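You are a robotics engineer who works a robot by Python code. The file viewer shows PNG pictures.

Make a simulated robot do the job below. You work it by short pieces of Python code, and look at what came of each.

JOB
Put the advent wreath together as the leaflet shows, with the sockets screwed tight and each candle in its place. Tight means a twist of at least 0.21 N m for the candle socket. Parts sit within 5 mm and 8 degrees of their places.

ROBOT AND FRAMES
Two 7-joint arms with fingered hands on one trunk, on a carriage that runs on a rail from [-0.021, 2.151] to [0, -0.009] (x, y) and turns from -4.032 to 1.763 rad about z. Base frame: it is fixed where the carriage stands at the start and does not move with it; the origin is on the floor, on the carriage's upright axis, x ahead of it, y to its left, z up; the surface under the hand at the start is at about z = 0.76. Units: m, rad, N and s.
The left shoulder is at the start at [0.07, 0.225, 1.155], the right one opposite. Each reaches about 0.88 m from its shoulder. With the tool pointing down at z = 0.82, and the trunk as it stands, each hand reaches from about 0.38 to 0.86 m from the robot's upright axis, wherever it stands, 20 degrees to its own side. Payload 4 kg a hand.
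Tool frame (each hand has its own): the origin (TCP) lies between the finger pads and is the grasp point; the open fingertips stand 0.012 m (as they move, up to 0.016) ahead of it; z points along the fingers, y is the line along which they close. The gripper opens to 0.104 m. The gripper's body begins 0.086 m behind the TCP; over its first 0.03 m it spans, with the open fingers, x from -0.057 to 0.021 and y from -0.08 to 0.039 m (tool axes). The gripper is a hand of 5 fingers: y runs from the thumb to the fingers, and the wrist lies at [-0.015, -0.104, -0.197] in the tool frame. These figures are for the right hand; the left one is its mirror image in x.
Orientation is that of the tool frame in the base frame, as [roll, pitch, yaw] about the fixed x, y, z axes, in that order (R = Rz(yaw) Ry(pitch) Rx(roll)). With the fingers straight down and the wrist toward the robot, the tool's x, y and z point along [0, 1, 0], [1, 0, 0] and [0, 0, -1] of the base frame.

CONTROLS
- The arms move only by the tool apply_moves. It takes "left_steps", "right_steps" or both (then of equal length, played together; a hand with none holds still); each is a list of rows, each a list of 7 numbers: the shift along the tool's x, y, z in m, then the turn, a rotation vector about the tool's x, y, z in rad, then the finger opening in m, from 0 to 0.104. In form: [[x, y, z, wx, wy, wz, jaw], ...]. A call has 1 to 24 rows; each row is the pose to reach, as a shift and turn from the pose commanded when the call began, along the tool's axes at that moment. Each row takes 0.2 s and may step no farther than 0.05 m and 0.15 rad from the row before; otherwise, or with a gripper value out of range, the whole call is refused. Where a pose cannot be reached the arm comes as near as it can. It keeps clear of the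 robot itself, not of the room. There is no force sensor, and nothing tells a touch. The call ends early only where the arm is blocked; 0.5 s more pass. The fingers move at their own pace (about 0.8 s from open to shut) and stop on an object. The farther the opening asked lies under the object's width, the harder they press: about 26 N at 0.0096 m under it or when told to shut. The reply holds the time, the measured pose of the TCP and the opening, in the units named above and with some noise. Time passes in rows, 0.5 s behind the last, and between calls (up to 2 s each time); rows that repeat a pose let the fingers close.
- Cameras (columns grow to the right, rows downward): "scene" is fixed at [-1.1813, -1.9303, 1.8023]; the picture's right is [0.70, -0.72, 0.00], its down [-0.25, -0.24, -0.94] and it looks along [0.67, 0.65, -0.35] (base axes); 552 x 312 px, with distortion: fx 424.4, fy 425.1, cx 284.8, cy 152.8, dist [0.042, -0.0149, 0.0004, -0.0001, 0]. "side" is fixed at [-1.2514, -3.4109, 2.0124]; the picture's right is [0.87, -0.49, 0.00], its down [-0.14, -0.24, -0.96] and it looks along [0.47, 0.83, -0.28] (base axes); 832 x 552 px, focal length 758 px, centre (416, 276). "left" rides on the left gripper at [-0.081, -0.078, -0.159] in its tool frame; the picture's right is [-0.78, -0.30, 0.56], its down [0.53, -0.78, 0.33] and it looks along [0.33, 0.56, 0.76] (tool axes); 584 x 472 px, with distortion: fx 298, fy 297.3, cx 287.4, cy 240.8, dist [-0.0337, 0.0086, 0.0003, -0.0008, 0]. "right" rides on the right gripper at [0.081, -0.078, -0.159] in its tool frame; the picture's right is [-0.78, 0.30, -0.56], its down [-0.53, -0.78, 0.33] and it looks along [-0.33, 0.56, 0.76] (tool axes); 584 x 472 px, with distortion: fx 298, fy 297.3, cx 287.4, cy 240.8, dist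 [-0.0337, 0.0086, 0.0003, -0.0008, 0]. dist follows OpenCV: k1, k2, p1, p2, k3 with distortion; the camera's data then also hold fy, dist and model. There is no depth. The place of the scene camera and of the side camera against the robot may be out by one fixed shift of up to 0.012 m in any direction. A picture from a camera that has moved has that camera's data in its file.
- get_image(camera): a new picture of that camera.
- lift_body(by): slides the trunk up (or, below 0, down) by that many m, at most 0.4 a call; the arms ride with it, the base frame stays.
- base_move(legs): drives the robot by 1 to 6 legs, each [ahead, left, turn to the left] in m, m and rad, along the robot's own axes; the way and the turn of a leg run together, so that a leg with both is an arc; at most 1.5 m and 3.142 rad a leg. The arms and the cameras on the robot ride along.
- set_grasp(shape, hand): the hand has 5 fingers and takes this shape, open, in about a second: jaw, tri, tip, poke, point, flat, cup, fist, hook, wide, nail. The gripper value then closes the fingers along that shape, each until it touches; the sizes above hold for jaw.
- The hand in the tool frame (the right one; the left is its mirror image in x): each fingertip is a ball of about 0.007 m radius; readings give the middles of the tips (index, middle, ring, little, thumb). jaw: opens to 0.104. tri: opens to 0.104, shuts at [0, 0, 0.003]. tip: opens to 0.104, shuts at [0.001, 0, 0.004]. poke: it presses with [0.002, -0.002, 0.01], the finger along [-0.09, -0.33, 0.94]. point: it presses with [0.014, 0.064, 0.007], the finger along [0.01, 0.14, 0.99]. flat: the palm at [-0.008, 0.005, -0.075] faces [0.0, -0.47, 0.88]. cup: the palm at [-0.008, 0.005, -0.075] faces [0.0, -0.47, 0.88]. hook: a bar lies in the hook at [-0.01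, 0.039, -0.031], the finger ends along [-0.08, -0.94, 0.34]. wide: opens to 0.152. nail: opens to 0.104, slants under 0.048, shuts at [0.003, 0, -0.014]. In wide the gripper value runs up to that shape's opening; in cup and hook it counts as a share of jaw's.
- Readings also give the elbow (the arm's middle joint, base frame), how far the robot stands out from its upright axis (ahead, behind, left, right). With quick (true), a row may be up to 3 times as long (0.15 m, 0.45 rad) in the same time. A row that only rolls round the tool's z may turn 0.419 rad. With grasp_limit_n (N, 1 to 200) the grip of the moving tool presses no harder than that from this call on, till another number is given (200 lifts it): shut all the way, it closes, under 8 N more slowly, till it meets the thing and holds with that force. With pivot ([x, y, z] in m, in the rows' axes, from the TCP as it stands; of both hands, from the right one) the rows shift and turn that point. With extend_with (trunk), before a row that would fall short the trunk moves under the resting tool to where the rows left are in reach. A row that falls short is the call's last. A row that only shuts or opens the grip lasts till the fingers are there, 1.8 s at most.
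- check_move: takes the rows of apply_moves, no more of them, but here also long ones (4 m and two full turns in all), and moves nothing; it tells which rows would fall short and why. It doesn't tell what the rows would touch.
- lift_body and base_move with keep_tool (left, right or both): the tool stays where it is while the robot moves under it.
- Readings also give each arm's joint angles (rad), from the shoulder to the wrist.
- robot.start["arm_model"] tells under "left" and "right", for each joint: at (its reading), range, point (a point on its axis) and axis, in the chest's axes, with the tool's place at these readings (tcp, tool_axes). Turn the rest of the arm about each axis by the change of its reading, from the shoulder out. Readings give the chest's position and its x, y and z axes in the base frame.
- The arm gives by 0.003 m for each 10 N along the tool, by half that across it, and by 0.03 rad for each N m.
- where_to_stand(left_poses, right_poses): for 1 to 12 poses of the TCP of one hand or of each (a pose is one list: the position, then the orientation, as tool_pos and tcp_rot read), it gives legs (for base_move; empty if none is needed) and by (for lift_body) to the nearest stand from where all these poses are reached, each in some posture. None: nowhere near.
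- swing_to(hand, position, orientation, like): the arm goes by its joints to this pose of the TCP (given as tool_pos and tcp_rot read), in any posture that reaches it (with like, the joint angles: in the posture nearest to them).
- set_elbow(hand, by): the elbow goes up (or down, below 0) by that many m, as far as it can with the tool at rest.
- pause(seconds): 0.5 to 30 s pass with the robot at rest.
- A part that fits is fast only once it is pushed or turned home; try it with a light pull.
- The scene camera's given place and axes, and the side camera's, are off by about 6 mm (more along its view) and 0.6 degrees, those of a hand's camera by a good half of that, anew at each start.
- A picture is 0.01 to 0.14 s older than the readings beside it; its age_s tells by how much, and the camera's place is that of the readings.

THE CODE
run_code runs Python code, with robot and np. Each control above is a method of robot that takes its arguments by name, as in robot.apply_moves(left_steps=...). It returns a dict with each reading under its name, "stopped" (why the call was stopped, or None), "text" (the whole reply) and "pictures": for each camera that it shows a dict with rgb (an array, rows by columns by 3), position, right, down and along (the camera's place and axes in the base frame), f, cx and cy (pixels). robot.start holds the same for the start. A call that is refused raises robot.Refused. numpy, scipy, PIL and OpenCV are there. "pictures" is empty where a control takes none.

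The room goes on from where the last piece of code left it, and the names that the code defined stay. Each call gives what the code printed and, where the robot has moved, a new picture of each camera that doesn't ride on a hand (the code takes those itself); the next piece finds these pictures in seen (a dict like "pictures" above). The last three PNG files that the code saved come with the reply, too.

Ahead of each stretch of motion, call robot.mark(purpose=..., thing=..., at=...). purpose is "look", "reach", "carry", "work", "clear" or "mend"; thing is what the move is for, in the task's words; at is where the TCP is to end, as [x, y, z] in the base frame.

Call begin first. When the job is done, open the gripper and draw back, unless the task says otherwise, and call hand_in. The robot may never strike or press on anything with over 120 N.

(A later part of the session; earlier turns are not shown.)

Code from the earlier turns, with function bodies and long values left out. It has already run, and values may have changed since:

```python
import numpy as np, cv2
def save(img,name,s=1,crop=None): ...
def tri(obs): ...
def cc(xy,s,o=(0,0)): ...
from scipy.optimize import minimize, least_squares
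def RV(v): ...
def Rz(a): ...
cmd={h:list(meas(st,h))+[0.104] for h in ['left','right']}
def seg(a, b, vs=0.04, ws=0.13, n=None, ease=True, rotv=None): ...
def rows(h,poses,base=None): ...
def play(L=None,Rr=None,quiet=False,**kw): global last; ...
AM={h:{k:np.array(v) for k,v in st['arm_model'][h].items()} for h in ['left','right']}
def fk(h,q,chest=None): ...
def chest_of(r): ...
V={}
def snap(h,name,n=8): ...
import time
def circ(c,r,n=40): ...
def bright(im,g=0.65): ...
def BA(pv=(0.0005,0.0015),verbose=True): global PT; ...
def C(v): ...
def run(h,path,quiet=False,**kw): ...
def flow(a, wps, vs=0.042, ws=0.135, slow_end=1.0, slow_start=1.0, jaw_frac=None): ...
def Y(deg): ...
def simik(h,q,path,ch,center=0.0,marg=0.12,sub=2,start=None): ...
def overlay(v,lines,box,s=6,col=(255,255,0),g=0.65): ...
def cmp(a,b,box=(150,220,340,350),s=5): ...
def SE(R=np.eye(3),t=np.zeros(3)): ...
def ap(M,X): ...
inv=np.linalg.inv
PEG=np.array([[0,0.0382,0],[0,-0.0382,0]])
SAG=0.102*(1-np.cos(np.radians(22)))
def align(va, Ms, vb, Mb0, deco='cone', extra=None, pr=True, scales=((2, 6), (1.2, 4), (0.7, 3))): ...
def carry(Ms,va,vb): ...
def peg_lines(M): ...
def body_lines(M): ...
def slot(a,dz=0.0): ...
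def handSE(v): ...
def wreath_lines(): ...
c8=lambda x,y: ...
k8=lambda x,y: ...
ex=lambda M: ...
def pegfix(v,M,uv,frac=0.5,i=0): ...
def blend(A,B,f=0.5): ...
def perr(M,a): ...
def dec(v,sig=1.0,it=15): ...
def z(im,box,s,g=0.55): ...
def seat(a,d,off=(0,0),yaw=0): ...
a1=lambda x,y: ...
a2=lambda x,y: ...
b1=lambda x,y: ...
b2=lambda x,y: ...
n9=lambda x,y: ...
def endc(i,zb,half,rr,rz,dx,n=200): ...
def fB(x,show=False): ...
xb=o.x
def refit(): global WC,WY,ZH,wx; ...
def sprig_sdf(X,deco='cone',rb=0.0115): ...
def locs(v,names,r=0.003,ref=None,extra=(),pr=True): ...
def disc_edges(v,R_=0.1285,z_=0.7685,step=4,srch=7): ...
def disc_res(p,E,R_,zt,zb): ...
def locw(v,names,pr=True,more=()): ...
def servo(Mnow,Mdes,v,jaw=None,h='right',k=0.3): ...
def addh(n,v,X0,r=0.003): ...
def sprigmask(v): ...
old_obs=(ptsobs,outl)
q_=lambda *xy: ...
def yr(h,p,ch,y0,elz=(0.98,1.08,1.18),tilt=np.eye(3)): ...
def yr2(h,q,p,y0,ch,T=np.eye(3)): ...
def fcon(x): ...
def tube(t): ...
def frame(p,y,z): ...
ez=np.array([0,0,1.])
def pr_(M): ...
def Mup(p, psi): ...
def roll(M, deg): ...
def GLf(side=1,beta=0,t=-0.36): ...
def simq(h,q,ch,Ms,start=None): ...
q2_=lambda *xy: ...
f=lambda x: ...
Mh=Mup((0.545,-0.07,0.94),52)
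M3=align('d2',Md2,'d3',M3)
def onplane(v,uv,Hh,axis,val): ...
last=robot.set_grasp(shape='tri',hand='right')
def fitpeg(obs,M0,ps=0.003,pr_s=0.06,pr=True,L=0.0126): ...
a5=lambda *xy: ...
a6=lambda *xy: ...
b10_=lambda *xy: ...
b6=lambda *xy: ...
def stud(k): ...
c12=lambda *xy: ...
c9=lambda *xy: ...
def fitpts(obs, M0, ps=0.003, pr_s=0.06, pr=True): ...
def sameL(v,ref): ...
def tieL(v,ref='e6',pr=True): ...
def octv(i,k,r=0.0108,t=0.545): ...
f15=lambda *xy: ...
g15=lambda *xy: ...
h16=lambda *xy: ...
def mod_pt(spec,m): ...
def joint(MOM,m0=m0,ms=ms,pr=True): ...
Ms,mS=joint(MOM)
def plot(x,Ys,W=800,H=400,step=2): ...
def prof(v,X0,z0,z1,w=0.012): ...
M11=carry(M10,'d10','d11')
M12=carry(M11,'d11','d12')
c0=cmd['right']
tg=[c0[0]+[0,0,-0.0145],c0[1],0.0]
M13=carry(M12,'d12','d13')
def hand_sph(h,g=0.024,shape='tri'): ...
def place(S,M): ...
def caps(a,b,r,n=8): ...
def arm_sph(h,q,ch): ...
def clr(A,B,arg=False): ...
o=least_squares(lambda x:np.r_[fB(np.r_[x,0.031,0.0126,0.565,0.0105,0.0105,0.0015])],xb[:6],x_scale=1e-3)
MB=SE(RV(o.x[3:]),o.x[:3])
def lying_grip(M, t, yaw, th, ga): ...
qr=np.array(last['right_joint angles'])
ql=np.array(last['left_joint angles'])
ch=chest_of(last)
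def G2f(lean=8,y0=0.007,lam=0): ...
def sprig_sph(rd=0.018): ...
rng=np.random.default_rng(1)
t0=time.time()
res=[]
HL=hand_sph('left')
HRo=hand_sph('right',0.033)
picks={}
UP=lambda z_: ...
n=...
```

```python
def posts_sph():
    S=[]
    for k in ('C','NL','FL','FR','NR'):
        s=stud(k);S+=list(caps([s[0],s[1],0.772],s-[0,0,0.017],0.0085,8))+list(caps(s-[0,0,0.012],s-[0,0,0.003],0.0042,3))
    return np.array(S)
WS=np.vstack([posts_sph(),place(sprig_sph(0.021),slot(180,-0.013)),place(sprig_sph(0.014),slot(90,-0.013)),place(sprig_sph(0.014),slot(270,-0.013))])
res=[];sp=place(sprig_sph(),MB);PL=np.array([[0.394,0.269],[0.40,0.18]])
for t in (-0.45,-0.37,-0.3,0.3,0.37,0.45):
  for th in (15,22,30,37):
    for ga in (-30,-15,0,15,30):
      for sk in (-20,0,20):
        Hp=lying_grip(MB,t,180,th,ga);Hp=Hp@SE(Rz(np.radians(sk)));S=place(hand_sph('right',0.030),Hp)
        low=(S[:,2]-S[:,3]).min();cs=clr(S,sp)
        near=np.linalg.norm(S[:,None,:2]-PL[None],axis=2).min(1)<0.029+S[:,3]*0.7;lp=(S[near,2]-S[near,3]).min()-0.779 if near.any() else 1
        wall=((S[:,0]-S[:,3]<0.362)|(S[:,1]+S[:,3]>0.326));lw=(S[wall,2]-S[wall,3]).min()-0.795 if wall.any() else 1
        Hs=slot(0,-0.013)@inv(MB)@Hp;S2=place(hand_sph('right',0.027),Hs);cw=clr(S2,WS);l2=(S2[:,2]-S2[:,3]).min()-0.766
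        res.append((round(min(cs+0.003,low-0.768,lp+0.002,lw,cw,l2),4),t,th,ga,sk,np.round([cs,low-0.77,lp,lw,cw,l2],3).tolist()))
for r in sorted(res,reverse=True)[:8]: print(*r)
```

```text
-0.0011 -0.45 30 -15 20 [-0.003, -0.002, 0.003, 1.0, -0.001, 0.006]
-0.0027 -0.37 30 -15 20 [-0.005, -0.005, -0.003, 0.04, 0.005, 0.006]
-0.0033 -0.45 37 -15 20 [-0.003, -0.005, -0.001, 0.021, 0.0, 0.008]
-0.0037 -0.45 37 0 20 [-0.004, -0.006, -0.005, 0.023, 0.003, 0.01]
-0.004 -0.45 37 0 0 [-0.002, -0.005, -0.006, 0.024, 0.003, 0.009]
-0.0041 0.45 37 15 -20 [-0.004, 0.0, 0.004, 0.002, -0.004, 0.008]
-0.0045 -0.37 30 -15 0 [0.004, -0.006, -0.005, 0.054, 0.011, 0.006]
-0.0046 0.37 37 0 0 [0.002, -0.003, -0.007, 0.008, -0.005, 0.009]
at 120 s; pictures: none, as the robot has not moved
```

```python
def pickclr(Hp,g=0.030):
    S=place(hand_sph('right',g),Hp);near=np.linalg.norm(S[:,None,:2]-PL[None],axis=2).min(1)<0.029+S[:,3]*0.7;lp=(S[near,2]-S[near,3]).min()-0.779 if near.any() else 1
    wall=((S[:,0]-S[:,3]<0.362)|(S[:,1]+S[:,3]>0.326));lw=(S[wall,2]-S[wall,3]).min()-0.795 if wall.any() else 1
    return np.round([clr(S,sp[:11]),clr(S,sp[11:12]),clr(S,sp[12:]),(S[:,2]-S[:,3]).min()-0.77,lp,lw],4)
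for t,th,ga in [(0.37,15,-10),(0.37,18,-8),(0.40,15,-10),(0.40,20,-10),(0.37,20,-5)]:
    Hp=lying_grip(MB,t,180,th,ga);r=simq('right',qr,ch,[SE(Y(73),np.array([0.54,-0.3,0.92])),SE(Y(120),np.array([0.5,0.05,0.92])),UP(0.06)@Hp,Hp])
    print(t,th,ga,pickclr(Hp),round(r[0],4),round(r[1],2),np.round(r[3][-1],2))
Hp=lying_grip(MB,0.39,180,18,-10);Gp=inv(MB)@Hp
Mh=Mup((0.545,-0.05,0.94),50);GL=GLf(-1,20);R1=-50
Hr=roll(Mh,R1)@Gp;A=roll(Mh,R1)@GL;print(np.round(Hr,2))
print('pass1',clr(place(hand_sph('right'),Hr),place(hand_sph('left',0.031),A),True),'pass2',clr(place(hand_sph('right',0.038),Mh@G2f(5)),place(hand_sph('left'),Mh@GL),True))
wpsR=[SE(Y(73),np.array([0.54,-0.3,0.92])),SE(Y(100),np.array([0.52,-0.1,0.92])),SE(Y(135),np.array([0.49,0.12,0.90])),UP(0.06)@Hp,Hp,UP(0.08)@Hp,blend(UP(0.1)@Hp,Hr),Hr]
rr=simq('right',qr,ch,wpsR);RS=np.vstack([np.vstack([place(hand_sph('right',0.03),M),arm_sph('right',q,ch)]) for M,q in zip(wpsR,rr[3])]);print(rr[0],rr[1])
out=[]
for x in (0.22,0.28,0.34):
  for y in (0.2,0.28,0.36,0.44):
    for z_ in (0.95,1.05):
      for yw in (0,25,50):
        Pk=SE(Rz(np.radians(yw))@A[:3,:3],np.array([x,y,z_]));rl=simq('left',ql,ch,[Pk,A@SE(t=np.array([0,0,-0.06])),A,Mh@GL])
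        if rl[0]<0.002:
            c=clr(RS,np.vstack([place(hand_sph('left',0.03),Pk),arm_sph('left',rl[3][0],ch)]));out.append((round(rl[2],2),round(c,3),round(rl[1],2),x,y,z_,yw,np.round(rl[3][0],1).tolist(),np.round(rl[4][0],2).tolist()))
for o in sorted([o for o in out if o[1]>0.04])[:10]: print(*o)
```

```text
0.37 15 -10 [0.004  0.001  0.0085 0.0055 0.0011 0.0255] 0.0002 0.12 [ 1.01 -0.28 -1.21  0.65  1.26 -1.44 -2.05]
0.37 18 -8 [ 0.0037  0.0015  0.0097  0.0044 -0.0002  0.0231] 0.0002 0.12 [ 1.01 -0.29 -1.24  0.67  1.22 -1.44 -1.99]
0.4 15 -10 [0.0034 0.0035 0.0098 0.0068 0.007  0.0267] 0.0002 0.11 [ 1.02 -0.29 -1.2   0.63  1.26 -1.44 -2.06]
0.4 20 -10 [0.0031 0.0036 0.0118 0.0044 0.0037 0.0238] 0.0002 0.15 [ 1.   -0.25 -1.25  0.75  1.2  -1.41 -1.97]
0.37 20 -5 [ 0.0035  0.0021  0.0105  0.0038 -0.0009  0.0209] 0.001 0.1 [ 1.11 -0.3  -1.49  0.64  1.45 -1.36 -1.93]
[[-0.78  0.63  0.06  0.57]
 [ 0.62  0.78 -0.11 -0.08]
 [-0.12 -0.04 -0.99  0.94]
 [ 0.    0.    0.    1.  ]]
pass1 (np.float64(0.0387), np.int64(53), np.int64(12)) pass2 (np.float64(0.0153), np.int64(49), np.int64(12))
0.0002274824181886238 0.1388710870149985
2.86 0.052 0.25 0.34 0.2 0.95 25 [0.3, 1.2, -1.2, 2.2, 1.1, 0.4, -0.9] [-0.04, 0.55, 1.1]
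3.2 0.101 0.16 0.28 0.2 0.95 25 [0.0, 1.3, -1.1, 2.3, 0.9, 0.5, -0.9] [-0.09, 0.55, 1.12]
3.41 0.084 0.2 0.28 0.28 0.95 25 [0.4, 1.5, -1.4, 2.2, 0.8, 0.7, -0.6] [-0.08, 0.56, 1.19]
3.49 0.066 0.13 0.34 0.28 1.05 25 [0.5, 1.5, -1.2, 2.4, 0.9, 0.5, -0.4] [-0.08, 0.57, 1.22]
3.56 0.048 0.15 0.34 0.2 0.95 50 [-0.6, 0.4, -0.3, 2.4, 0.5, -0.1, -0.9] [-0.19, 0.31, 0.96]
3.65 0.154 0.1 0.22 0.2 0.95 25 [-0.3, 1.4, -1.0, 2.4, 0.8, 0.7, -1.0] [-0.11, 0.55, 1.16]
3.72 0.142 0.13 0.22 0.28 0.95 25 [0.0, 1.6, -1.3, 2.3, 0.8, 0.9, -0.7] [-0.1, 0.56, 1.22]
3.79 0.072 0.25 0.34 0.44 0.95 50 [-0.4, 1.5, -0.4, 2.0, 1.2, 0.8, -0.7] [-0.1, 0.56, 1.19]
3.94 0.079 0.12 0.28 0.28 0.95 50 [-0.8, 0.8, -0.1, 2.4, 0.7, 0.3, -0.9] [-0.23, 0.42, 1.06]
3.97 0.082 0.23 0.28 0.36 0.95 25 [0.7, 1.6, -1.7, 2.0, 0.7, 0.9, -0.3] [-0.09, 0.56, 1.22]
at 120 s; pictures: none, as the robot has not moved
```

```python
CAND=np.vstack([caps([0.745,y,0.80],[0.745,y,0.97],0.011,12) for y in (-0.087,-0.0074,0.073,0.153,0.233)])
def simboth(pL,pR,obst=None,gL=0.03,gR=0.03,pr=True):
    ch=chest_of(last);n=max(len(pL or []),len(pR or []));O={};out=[]
    for h,p in (('left',pL),('right',pR)):
        p=list(p or [cmd[h]]);p+=[p[-1]]*(n-len(p));O[h]=(p,simik(h,last[h+'_joint angles'],p,ch,sub=1,start=cmd[h]))
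    for i in range(n):
        S={h:np.vstack([place(hand_sph(h,max(O[h][0][i][2]/2+0.007,0.02)),SE(O[h][0][i][1],O[h][0][i][0])),arm_sph(h,O[h][1][i][0],ch)]) for h in O}
        lo,hi=AM['left']['range'].T
        out.append([clr(S['left'],S['right'])]+[clr(S[h],obst) if obst is not None else 1 for h in O]+[O[h][1][i][1] for h in O]+[np.minimum(O[h][1][i][0]-lo,hi-O[h][1][i][0]).min() for h in O])
    out=np.array(out)
    if pr: print('rows',n,'arm-arm %.3f (row %d)'%(out[:,0].min(),out[:,0].argmin()),'obst L %.3f R %.3f (row %d)'%(out[:,1].min(),out[:,2].min(),out[:,2].argmin()),'ik err',out[:,3:5].max(0).round(4),'marg',out[:,5:].min(0).round(2),'\n qL',np.round(O['left'][1][-1][0],2),'qR',np.round(O['right'][1][-1][0],2),'elbows',np.round(O['left'][1][-1][2],2),np.round(O['right'][1][-1][2],2))
    return out
c0=cmd['right'];rel=[c0[0]+[0,0,0.005],c0[1],0.052]
up=[rel[0]+[0,0.003,0.07],c0[1],0.052]
pre=[*pr_(UP(0.055)@Hp),0.05]
pR=[rel,rel]+flow(rel,[up,[np.array([0.54,-0.22,0.92]),Y(85),0.052],[np.array([0.50,0.08,0.90]),blend(SE(Y(85)),Hp,0.6)[:3,:3],0.05],pre],vs=0.043,ws=0.135)
Pk=SE(Rz(np.radians(25))@A[:3,:3],np.array([0.32,0.21,0.95]))
pL=flow(cmd['left'],[[*pr_(Pk),0.05]],vs=0.04,ws=0.12)
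print(len(pR),len(pL));o=simboth(pL,pR,np.vstack([CAND,posts_sph(),place(sprig_sph(0.021),slot(180,-0.013))]));print(np.round(o[:,2],3))
def chk(pL,pR):
    n=max(len(pL or []),len(pR or []));st=max(1,int(np.ceil(n/24)));a={}
    for h,p in (('left',pL),('right',pR)):
        if p: p=list(p)+[p[-1]]*(n-len(p));a[h+'_steps']=rows(h,p[::-1][::st][::-1])
    c=robot.check_move(**a)
    if 'every row is in reach' not in c['text']: raise RuntimeError(c['text'])
chk(pL,pR)
```

```text
22 10
rows 22 arm-arm 0.066 (row 20) obst L 0.269 R 0.026 (row 0) ik err [0.0001 0.0002] marg [0.23 0.18] 
 qL [ 0.26  1.25 -1.22  2.26  1.01  0.49 -0.86] qR [ 1.05 -0.22 -1.18  0.87  1.22 -1.53 -1.9 ] elbows [-0.06  0.55  1.12] [ 0.38 -0.02  1.08]
[0.026 0.026 0.035 0.051 0.067 0.08  0.096 0.117 0.142 0.159 0.166 0.162 0.151 0.15  0.156 0.164 0.181 0.195 0.201 0.207 0.217 0.223]
at 120 s; pictures: scene, side
```

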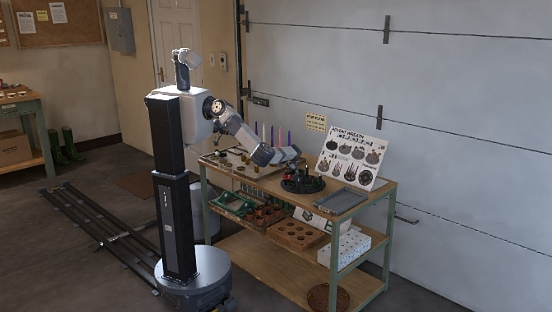

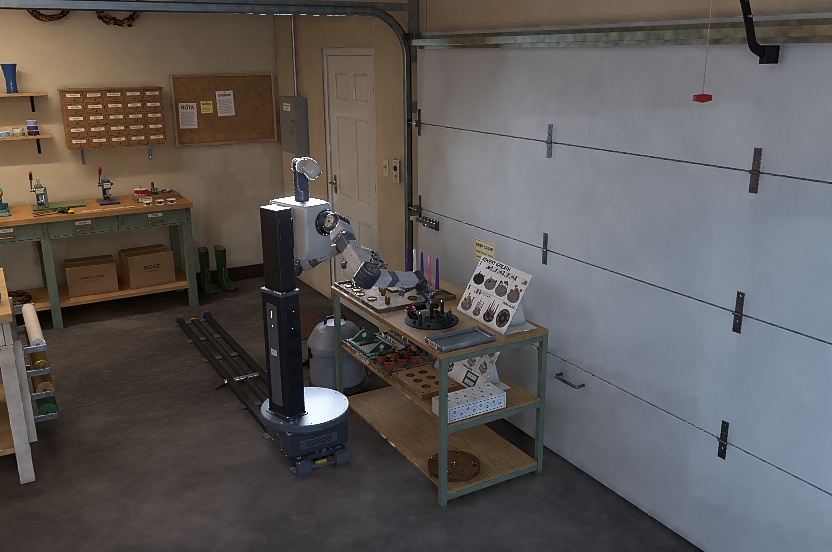

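```python
robot.mark(purpose='clear',thing='pine cone sprig in the left slot',at=[float(x) for x in up[0]])
run('right',[rel]+seg(rel,up,n=3))
snap('right','d14',8);snap('left','e12',12);tieL('e12')
Msl=slot(90,-0.0127)
save(overlay('e12',[circ(PT[n],0.0027,20) for n in ('L1','L2')]+[ap(Msl,np.array([mod_pt(('o',i,k),mS) for k in range(9)])) for i in (0,1)],(300,80,400,185),14,g=0.5),'b.png')
save(overlay('d14',wreath_lines()+[ap(Msl,np.array([mod_pt(('o',i,k),mS) for k in range(9)])) for i in (0,1)],(0,100,420,472),4),'a.png')
```

```text
right pos [ 0.5505 -0.3204  0.8699] err mm [1.6 0.8 1.2] rot err [-0.001 -0.002 -0.004] gap 0.0527 q [-0.649, 1.056, 0.433, 1.869, 1.576, -0.716, -1.332]
e12 n 12 d [ 0.07  0.11  0.35  0.2   0.25 -0.16] rms 0.06
at 121 s; pictures: scene, side, b.png, a.png
```

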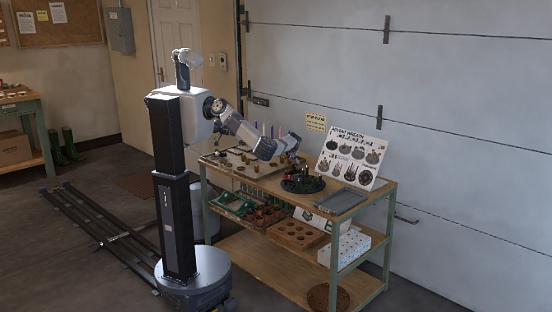

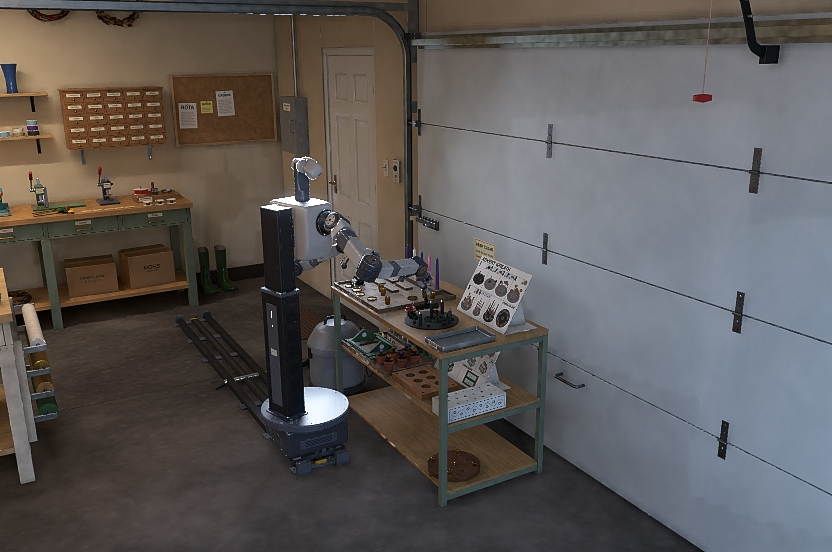

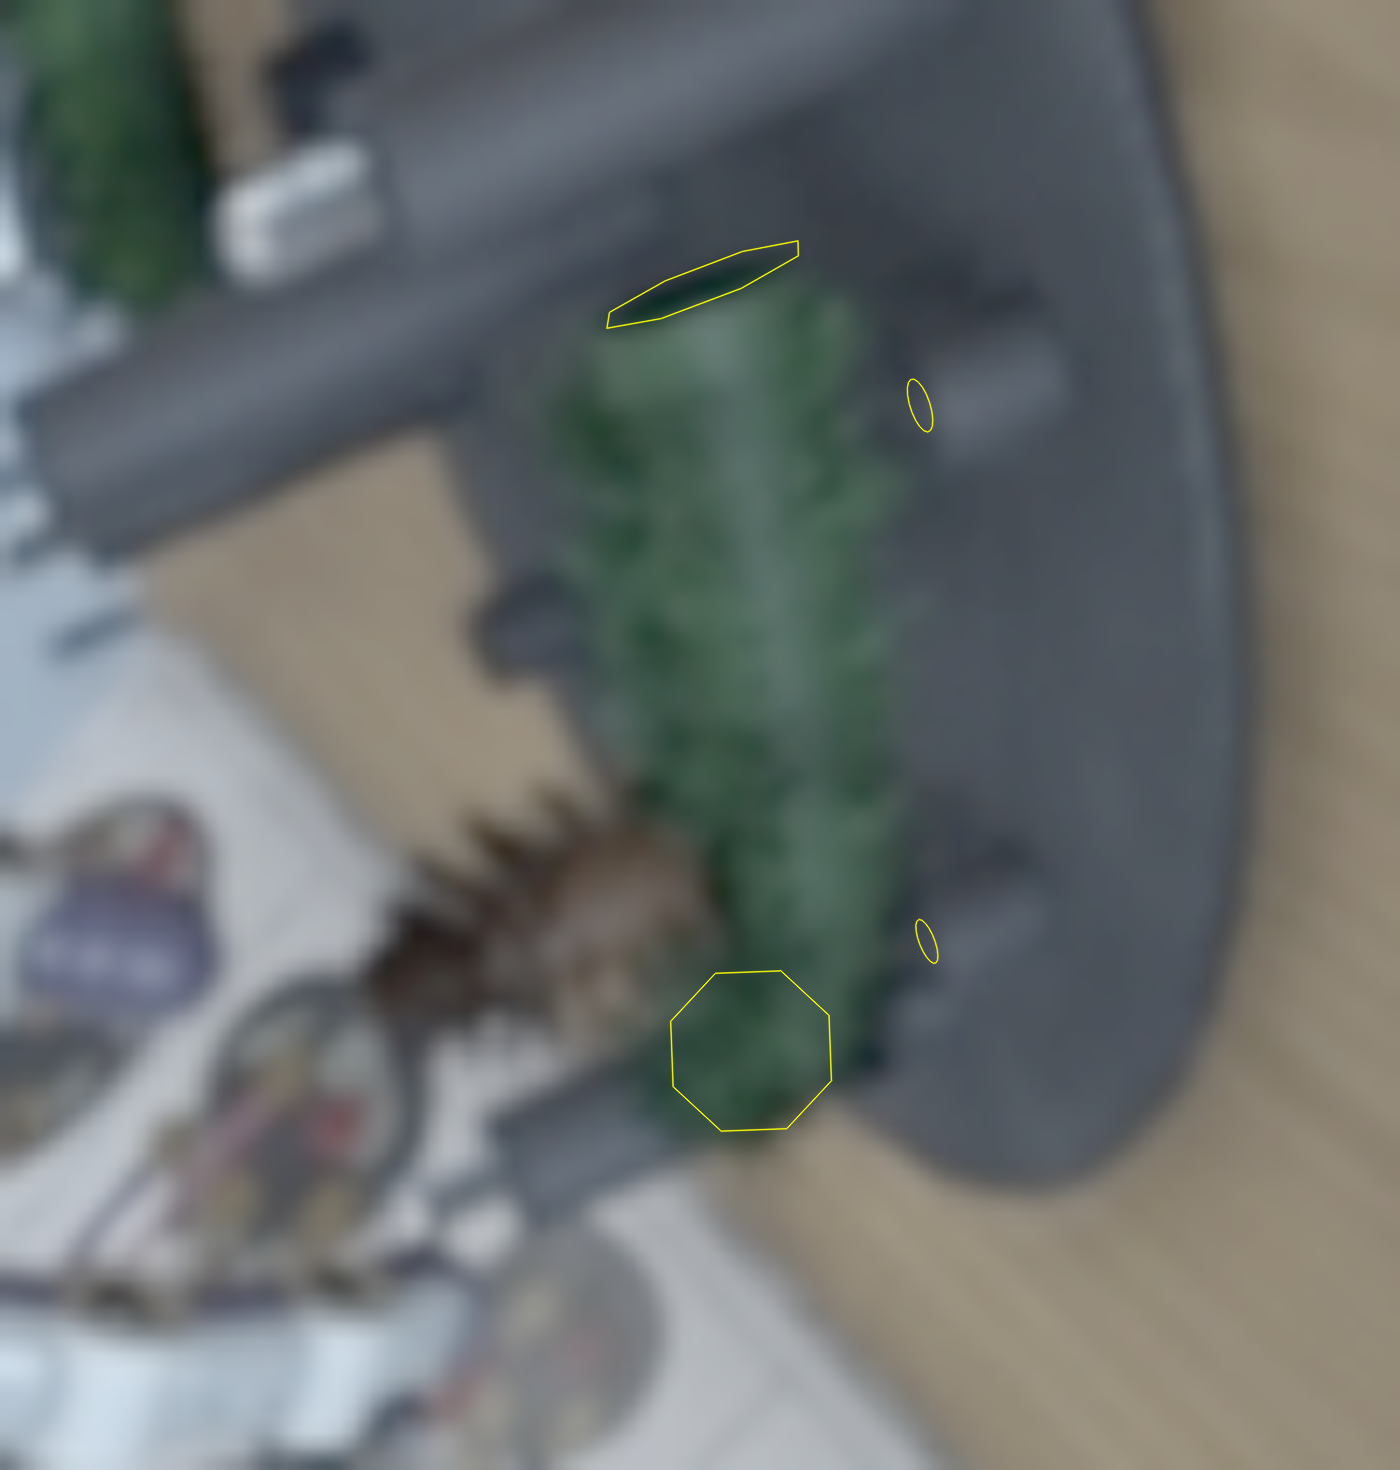

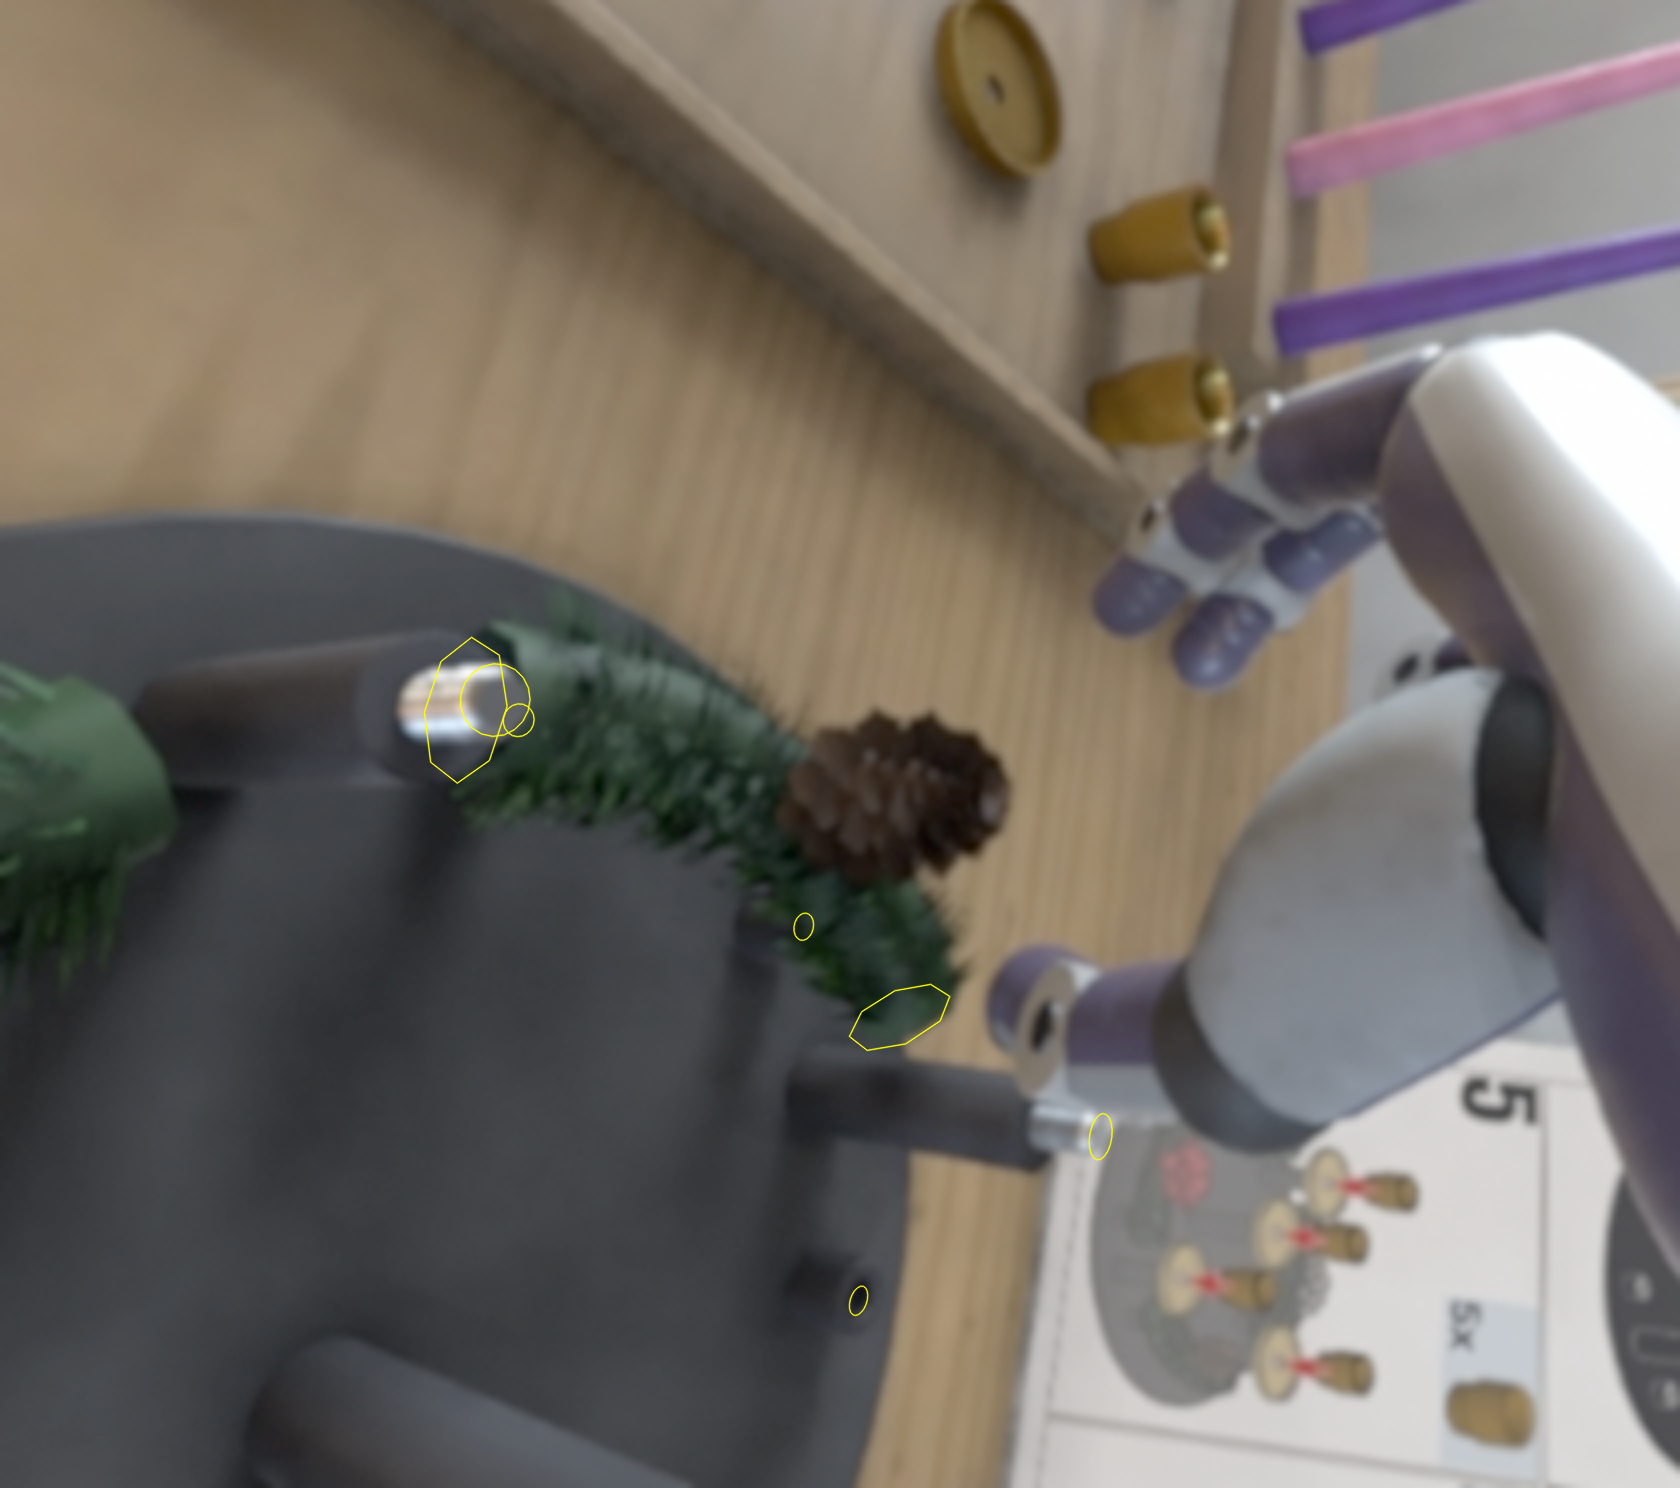

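```python
locw('d14',['B2'],more=[(stud('NL'),cc((492,702),4,(0,100))),(stud('FL'),cc((1095,1134),4,(0,100)))])
X,e=tri([(C('d14'),cc((990,798),4,(0,100))),(C('e12'),cc((378,978),14,(300,80)))]);print(np.round(ap(inv(Msl),X)*1000,1),e)
X,e=tri([(C('d3'),cc((845,645),3)),(C('e1'),cc((848,950),3))]);print(np.round(ap(inv(M3),X)*1000,1),e)
print('d8 tip',np.round(onplane('d8',c9(1648,688),Ms['8'],2,0.079)*1000,1),'e6',np.round(onplane('e6',c12(330,1410),Ms['8'],1,0.0)*1000,1))
print('d14 tip',np.round(onplane('d14',cc((990,798),4,(0,100)),Msl,1,0.0)*1000,1))
M14=align('d11',M11,'d14',Msl);perr(M14,90)
save(overlay('d14',[ap(M14,np.array([mod_pt(('o',i,k),mS) for k in range(9)])) for i in (0,1)]+[ap(M14,[[-SAG,0,0.042],[-SAG,0,0.08]])],(90,230,290,400),8,g=0.5),'a.png')
```

```text
d14 dv [ 0.61 -1.12 -0.2  -5.38 -4.   -1.95] res [-0.1, 0.28, 0.03, -0.09, 0.35, -0.31] edge 19 0.15
[-6.9 -1.1 82. ] [0.0012, 0.0012]
[ 6.1 -5.6 77.8] [0.0017, 0.0017]
d8 tip [-5.9  2.9 79. ] e6 [-5.1  0.  83. ]
d14 tip [-7.6  0.  82.5]
align d11 d14 n 6667 ncc 0.29 d mm [ -5.85   9.55 -12.35] deg [ 1.63 -5.55 -1.58] peg sd mm [1.25 0.6  0.91 1.34 0.58 1.38]
[[-1.4, 10.5, -23.7], [-3.5, 10.5, -26.0]] [ 1.6 -5.6 -1.6]
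at 121 s; pictures: a.png
```

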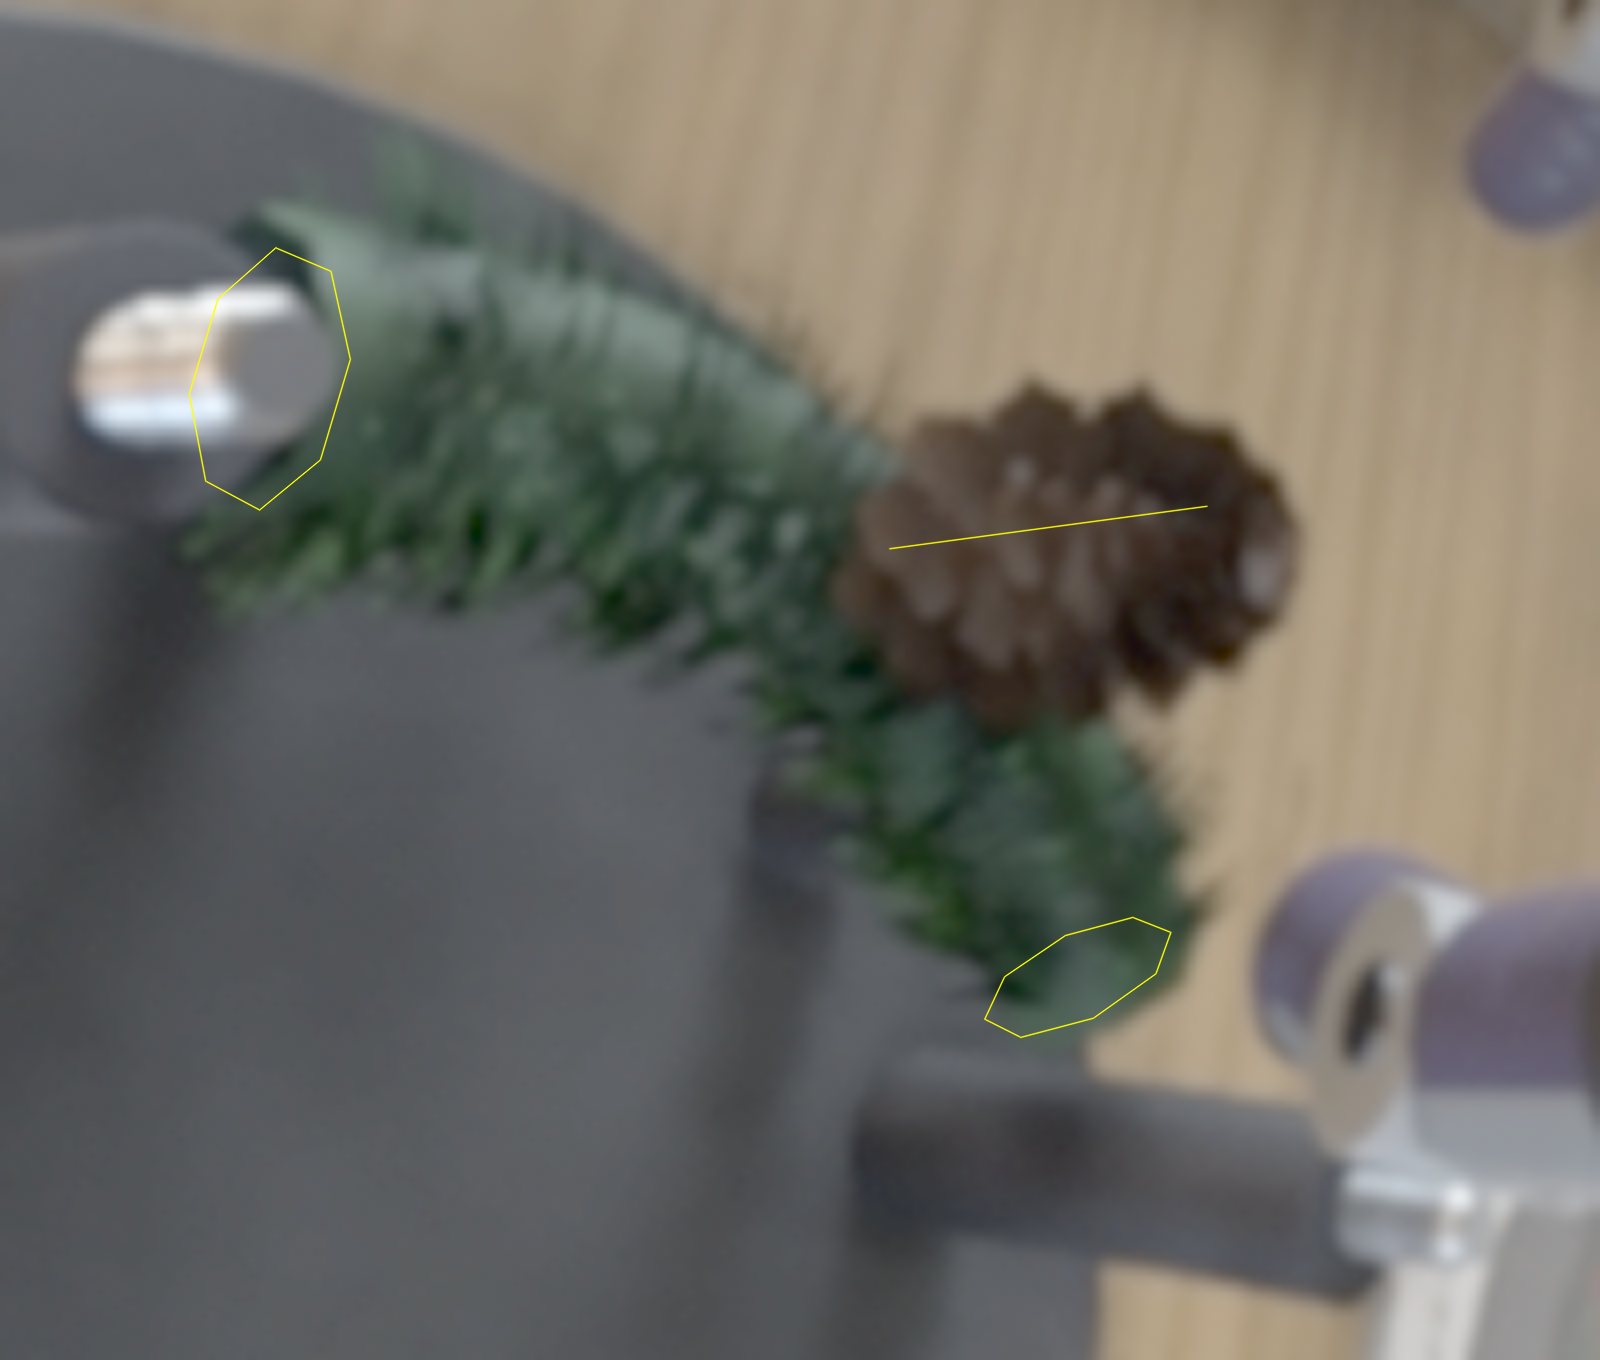

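```python
robot.mark(purpose='reach',thing='berry sprig',at=[float(x) for x in Hp[:3,3]])
pR=flow(cmd['right'],[[np.array([0.545,-0.22,0.92]),Y(85),0.052],[np.array([0.50,0.08,0.90]),blend(SE(Y(85)),Hp,0.6)[:3,:3],0.05],pre],vs=0.043,ws=0.135)
pL=flow(cmd['left'],[[*pr_(Pk),0.05]],vs=0.044,ws=0.13)
o=simboth(pL,pR,np.vstack([CAND,WS]));assert o[:,0].min()>0.04 and o[:,2].min()>0.005,o
chk(pL,pR);play(L=pL,Rr=pR)
snap('right','g1',10);snap('left','f1',6)
save(overlay('g1',peg_lines(MB)+body_lines(MB)+[circ(PT['P1'],0.004)],(0,0,584,472),3),'a.png')
save(overlay('f1',peg_lines(MB)+body_lines(MB),(0,0,584,472),2),'b.png')
```

```text
rows 18 arm-arm 0.066 (row 16) obst L 0.270 R 0.024 (row 0) ik err [0.0003 0.0002] marg [0.23 0.18] 
 qL [ 0.25  1.25 -1.21  2.27  1.01  0.49 -0.86] qR [ 1.05 -0.22 -1.18  0.88  1.22 -1.53 -1.89] elbows [-0.06  0.55  1.12] [ 0.38 -0.02  1.08]
left pos [0.3187 0.2111 0.9497] err mm [-1.3  1.1 -0.3] rot err [0.005 0.003 0.005] gap 0.0503 q [0.199, 1.253, -1.15, 2.272, 0.993, 0.471, -0.852]
right pos [0.4449 0.3016 0.8541] err mm [-2.7 -2.4  1.7] rot err [-0.003 -0.001  0.002] gap 0.0509 q [1.124, -0.188, -1.337, 0.902, 1.389, -1.459, -1.855]
at 125 s; pictures: scene, side, a.png, b.png
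```

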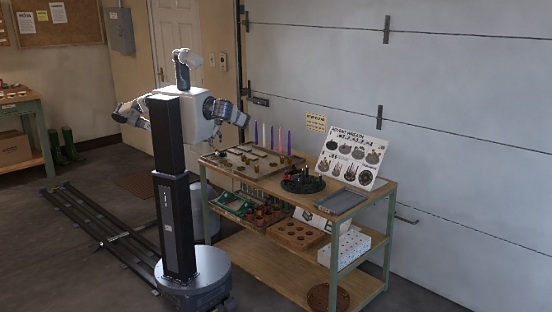

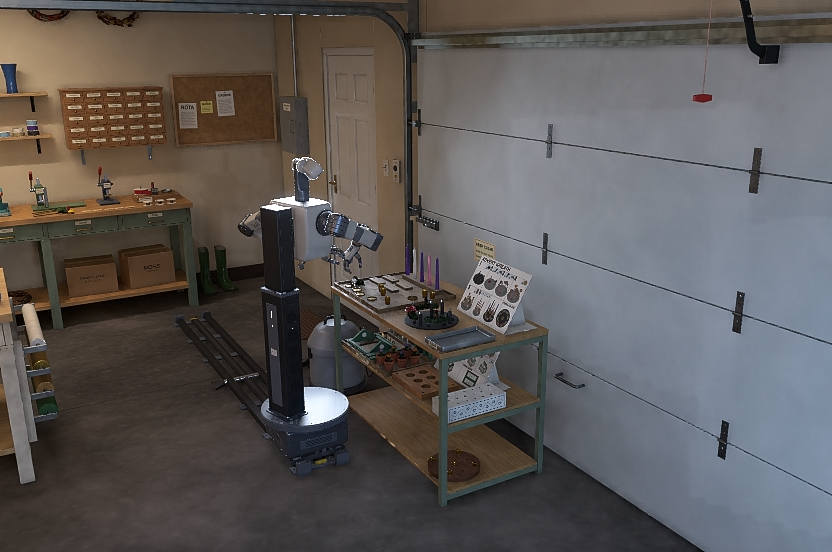

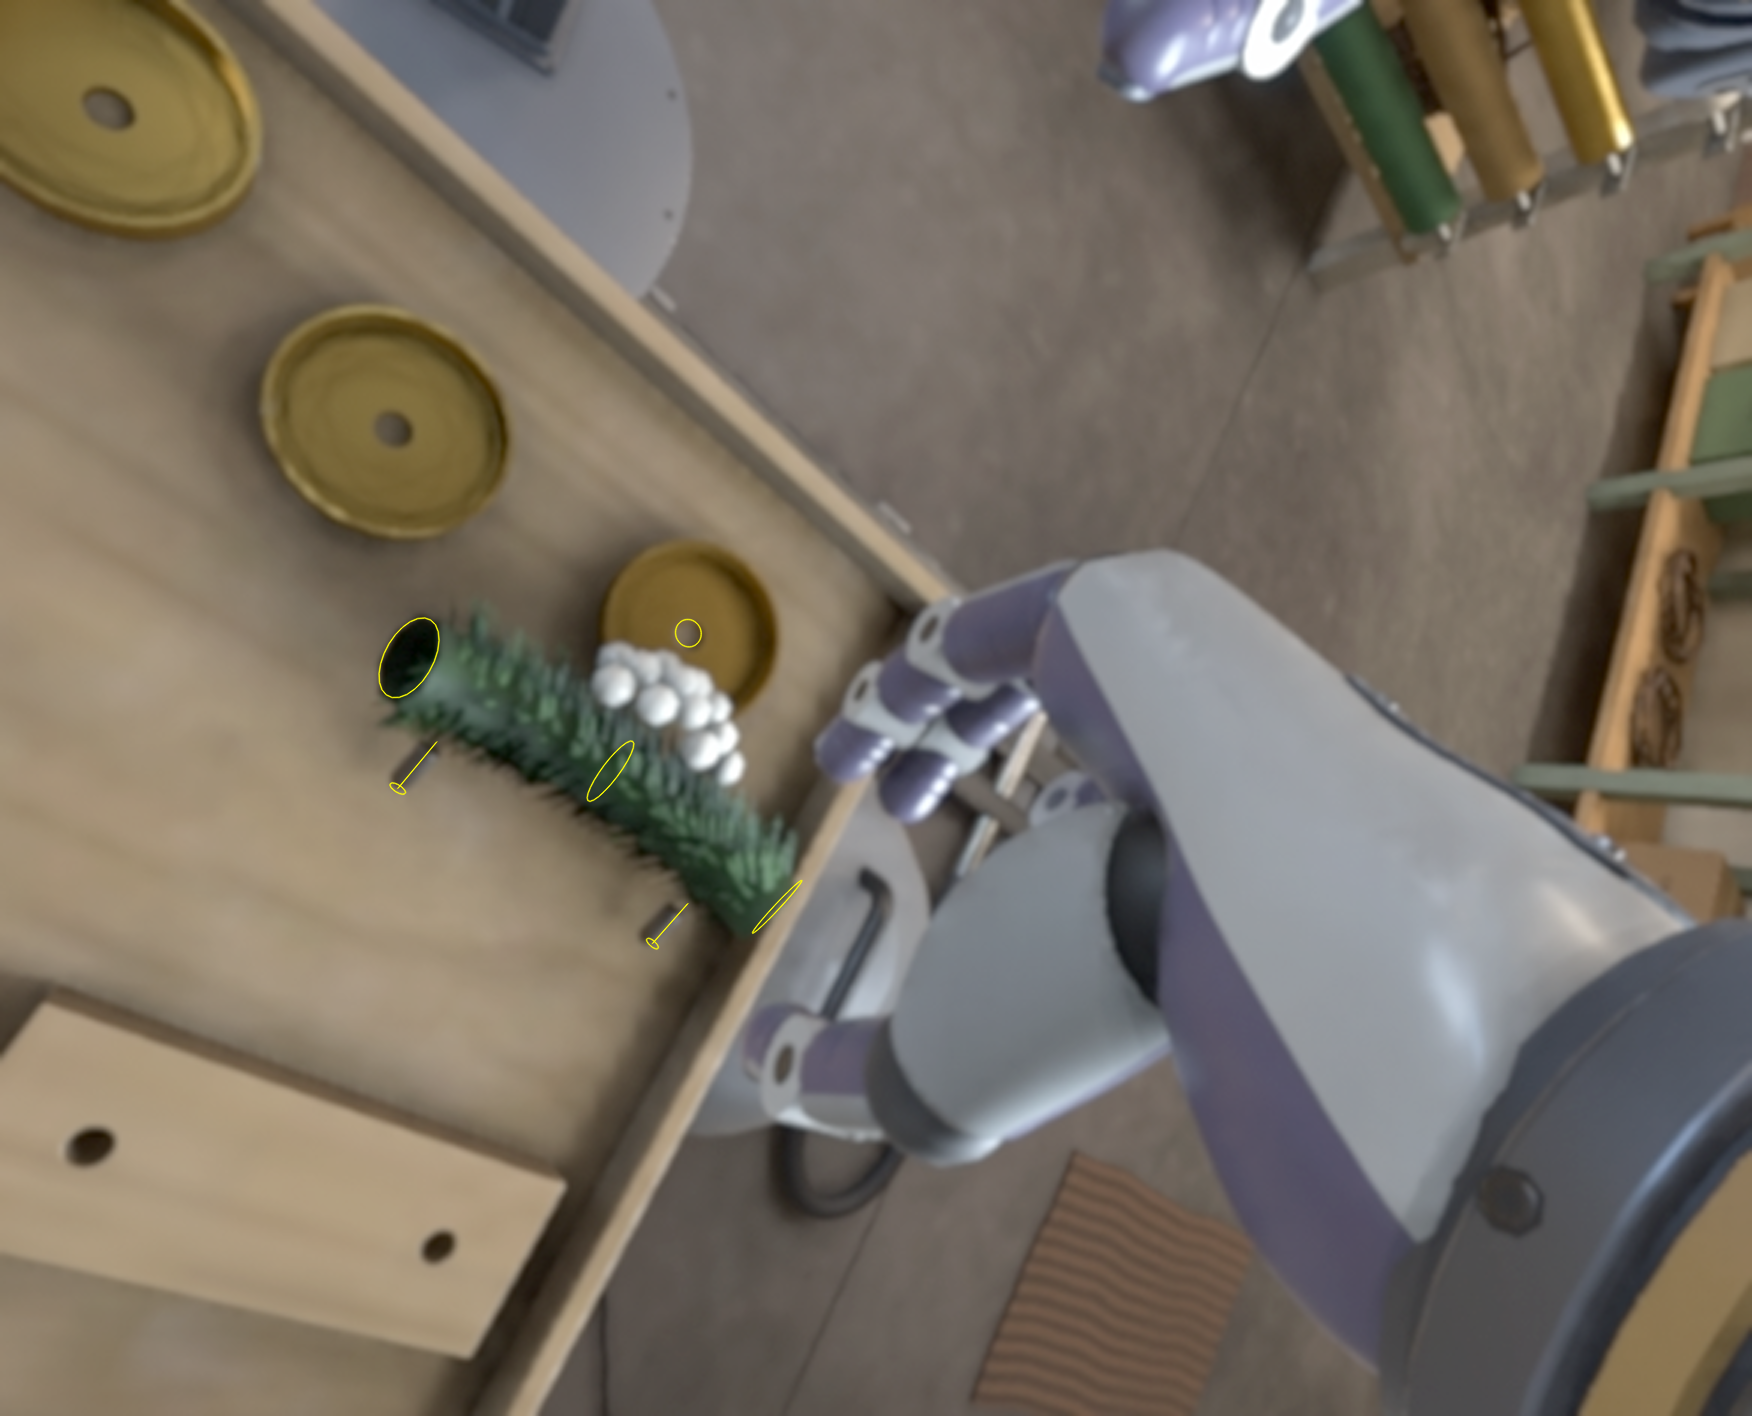

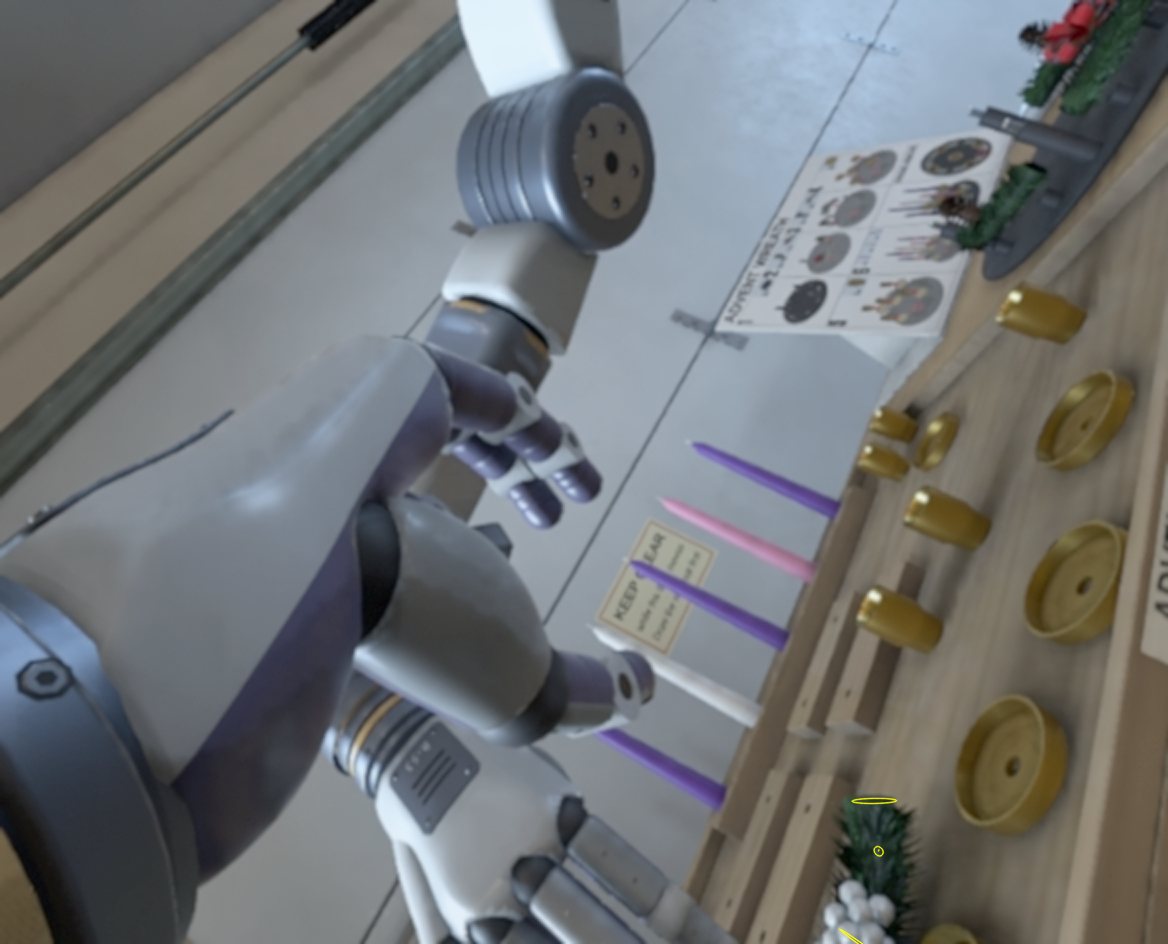

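```python
locs('g1',['h1','h2'],r=0.003)
save(bright(V['g1']['rgb'],0.55),'a.png',10,(115,170,290,325))
save(bright(V['f1']['rgb'],0.55),'b.png',8,(400,120,584,350))
```

```text
g1 dv [ 0.56  0.36 -0.65 -0.29  0.08 -2.01] res [[-0.15, 0.07], [0.24, -0.05]]
at 125 s; pictures: a.png, b.png
```

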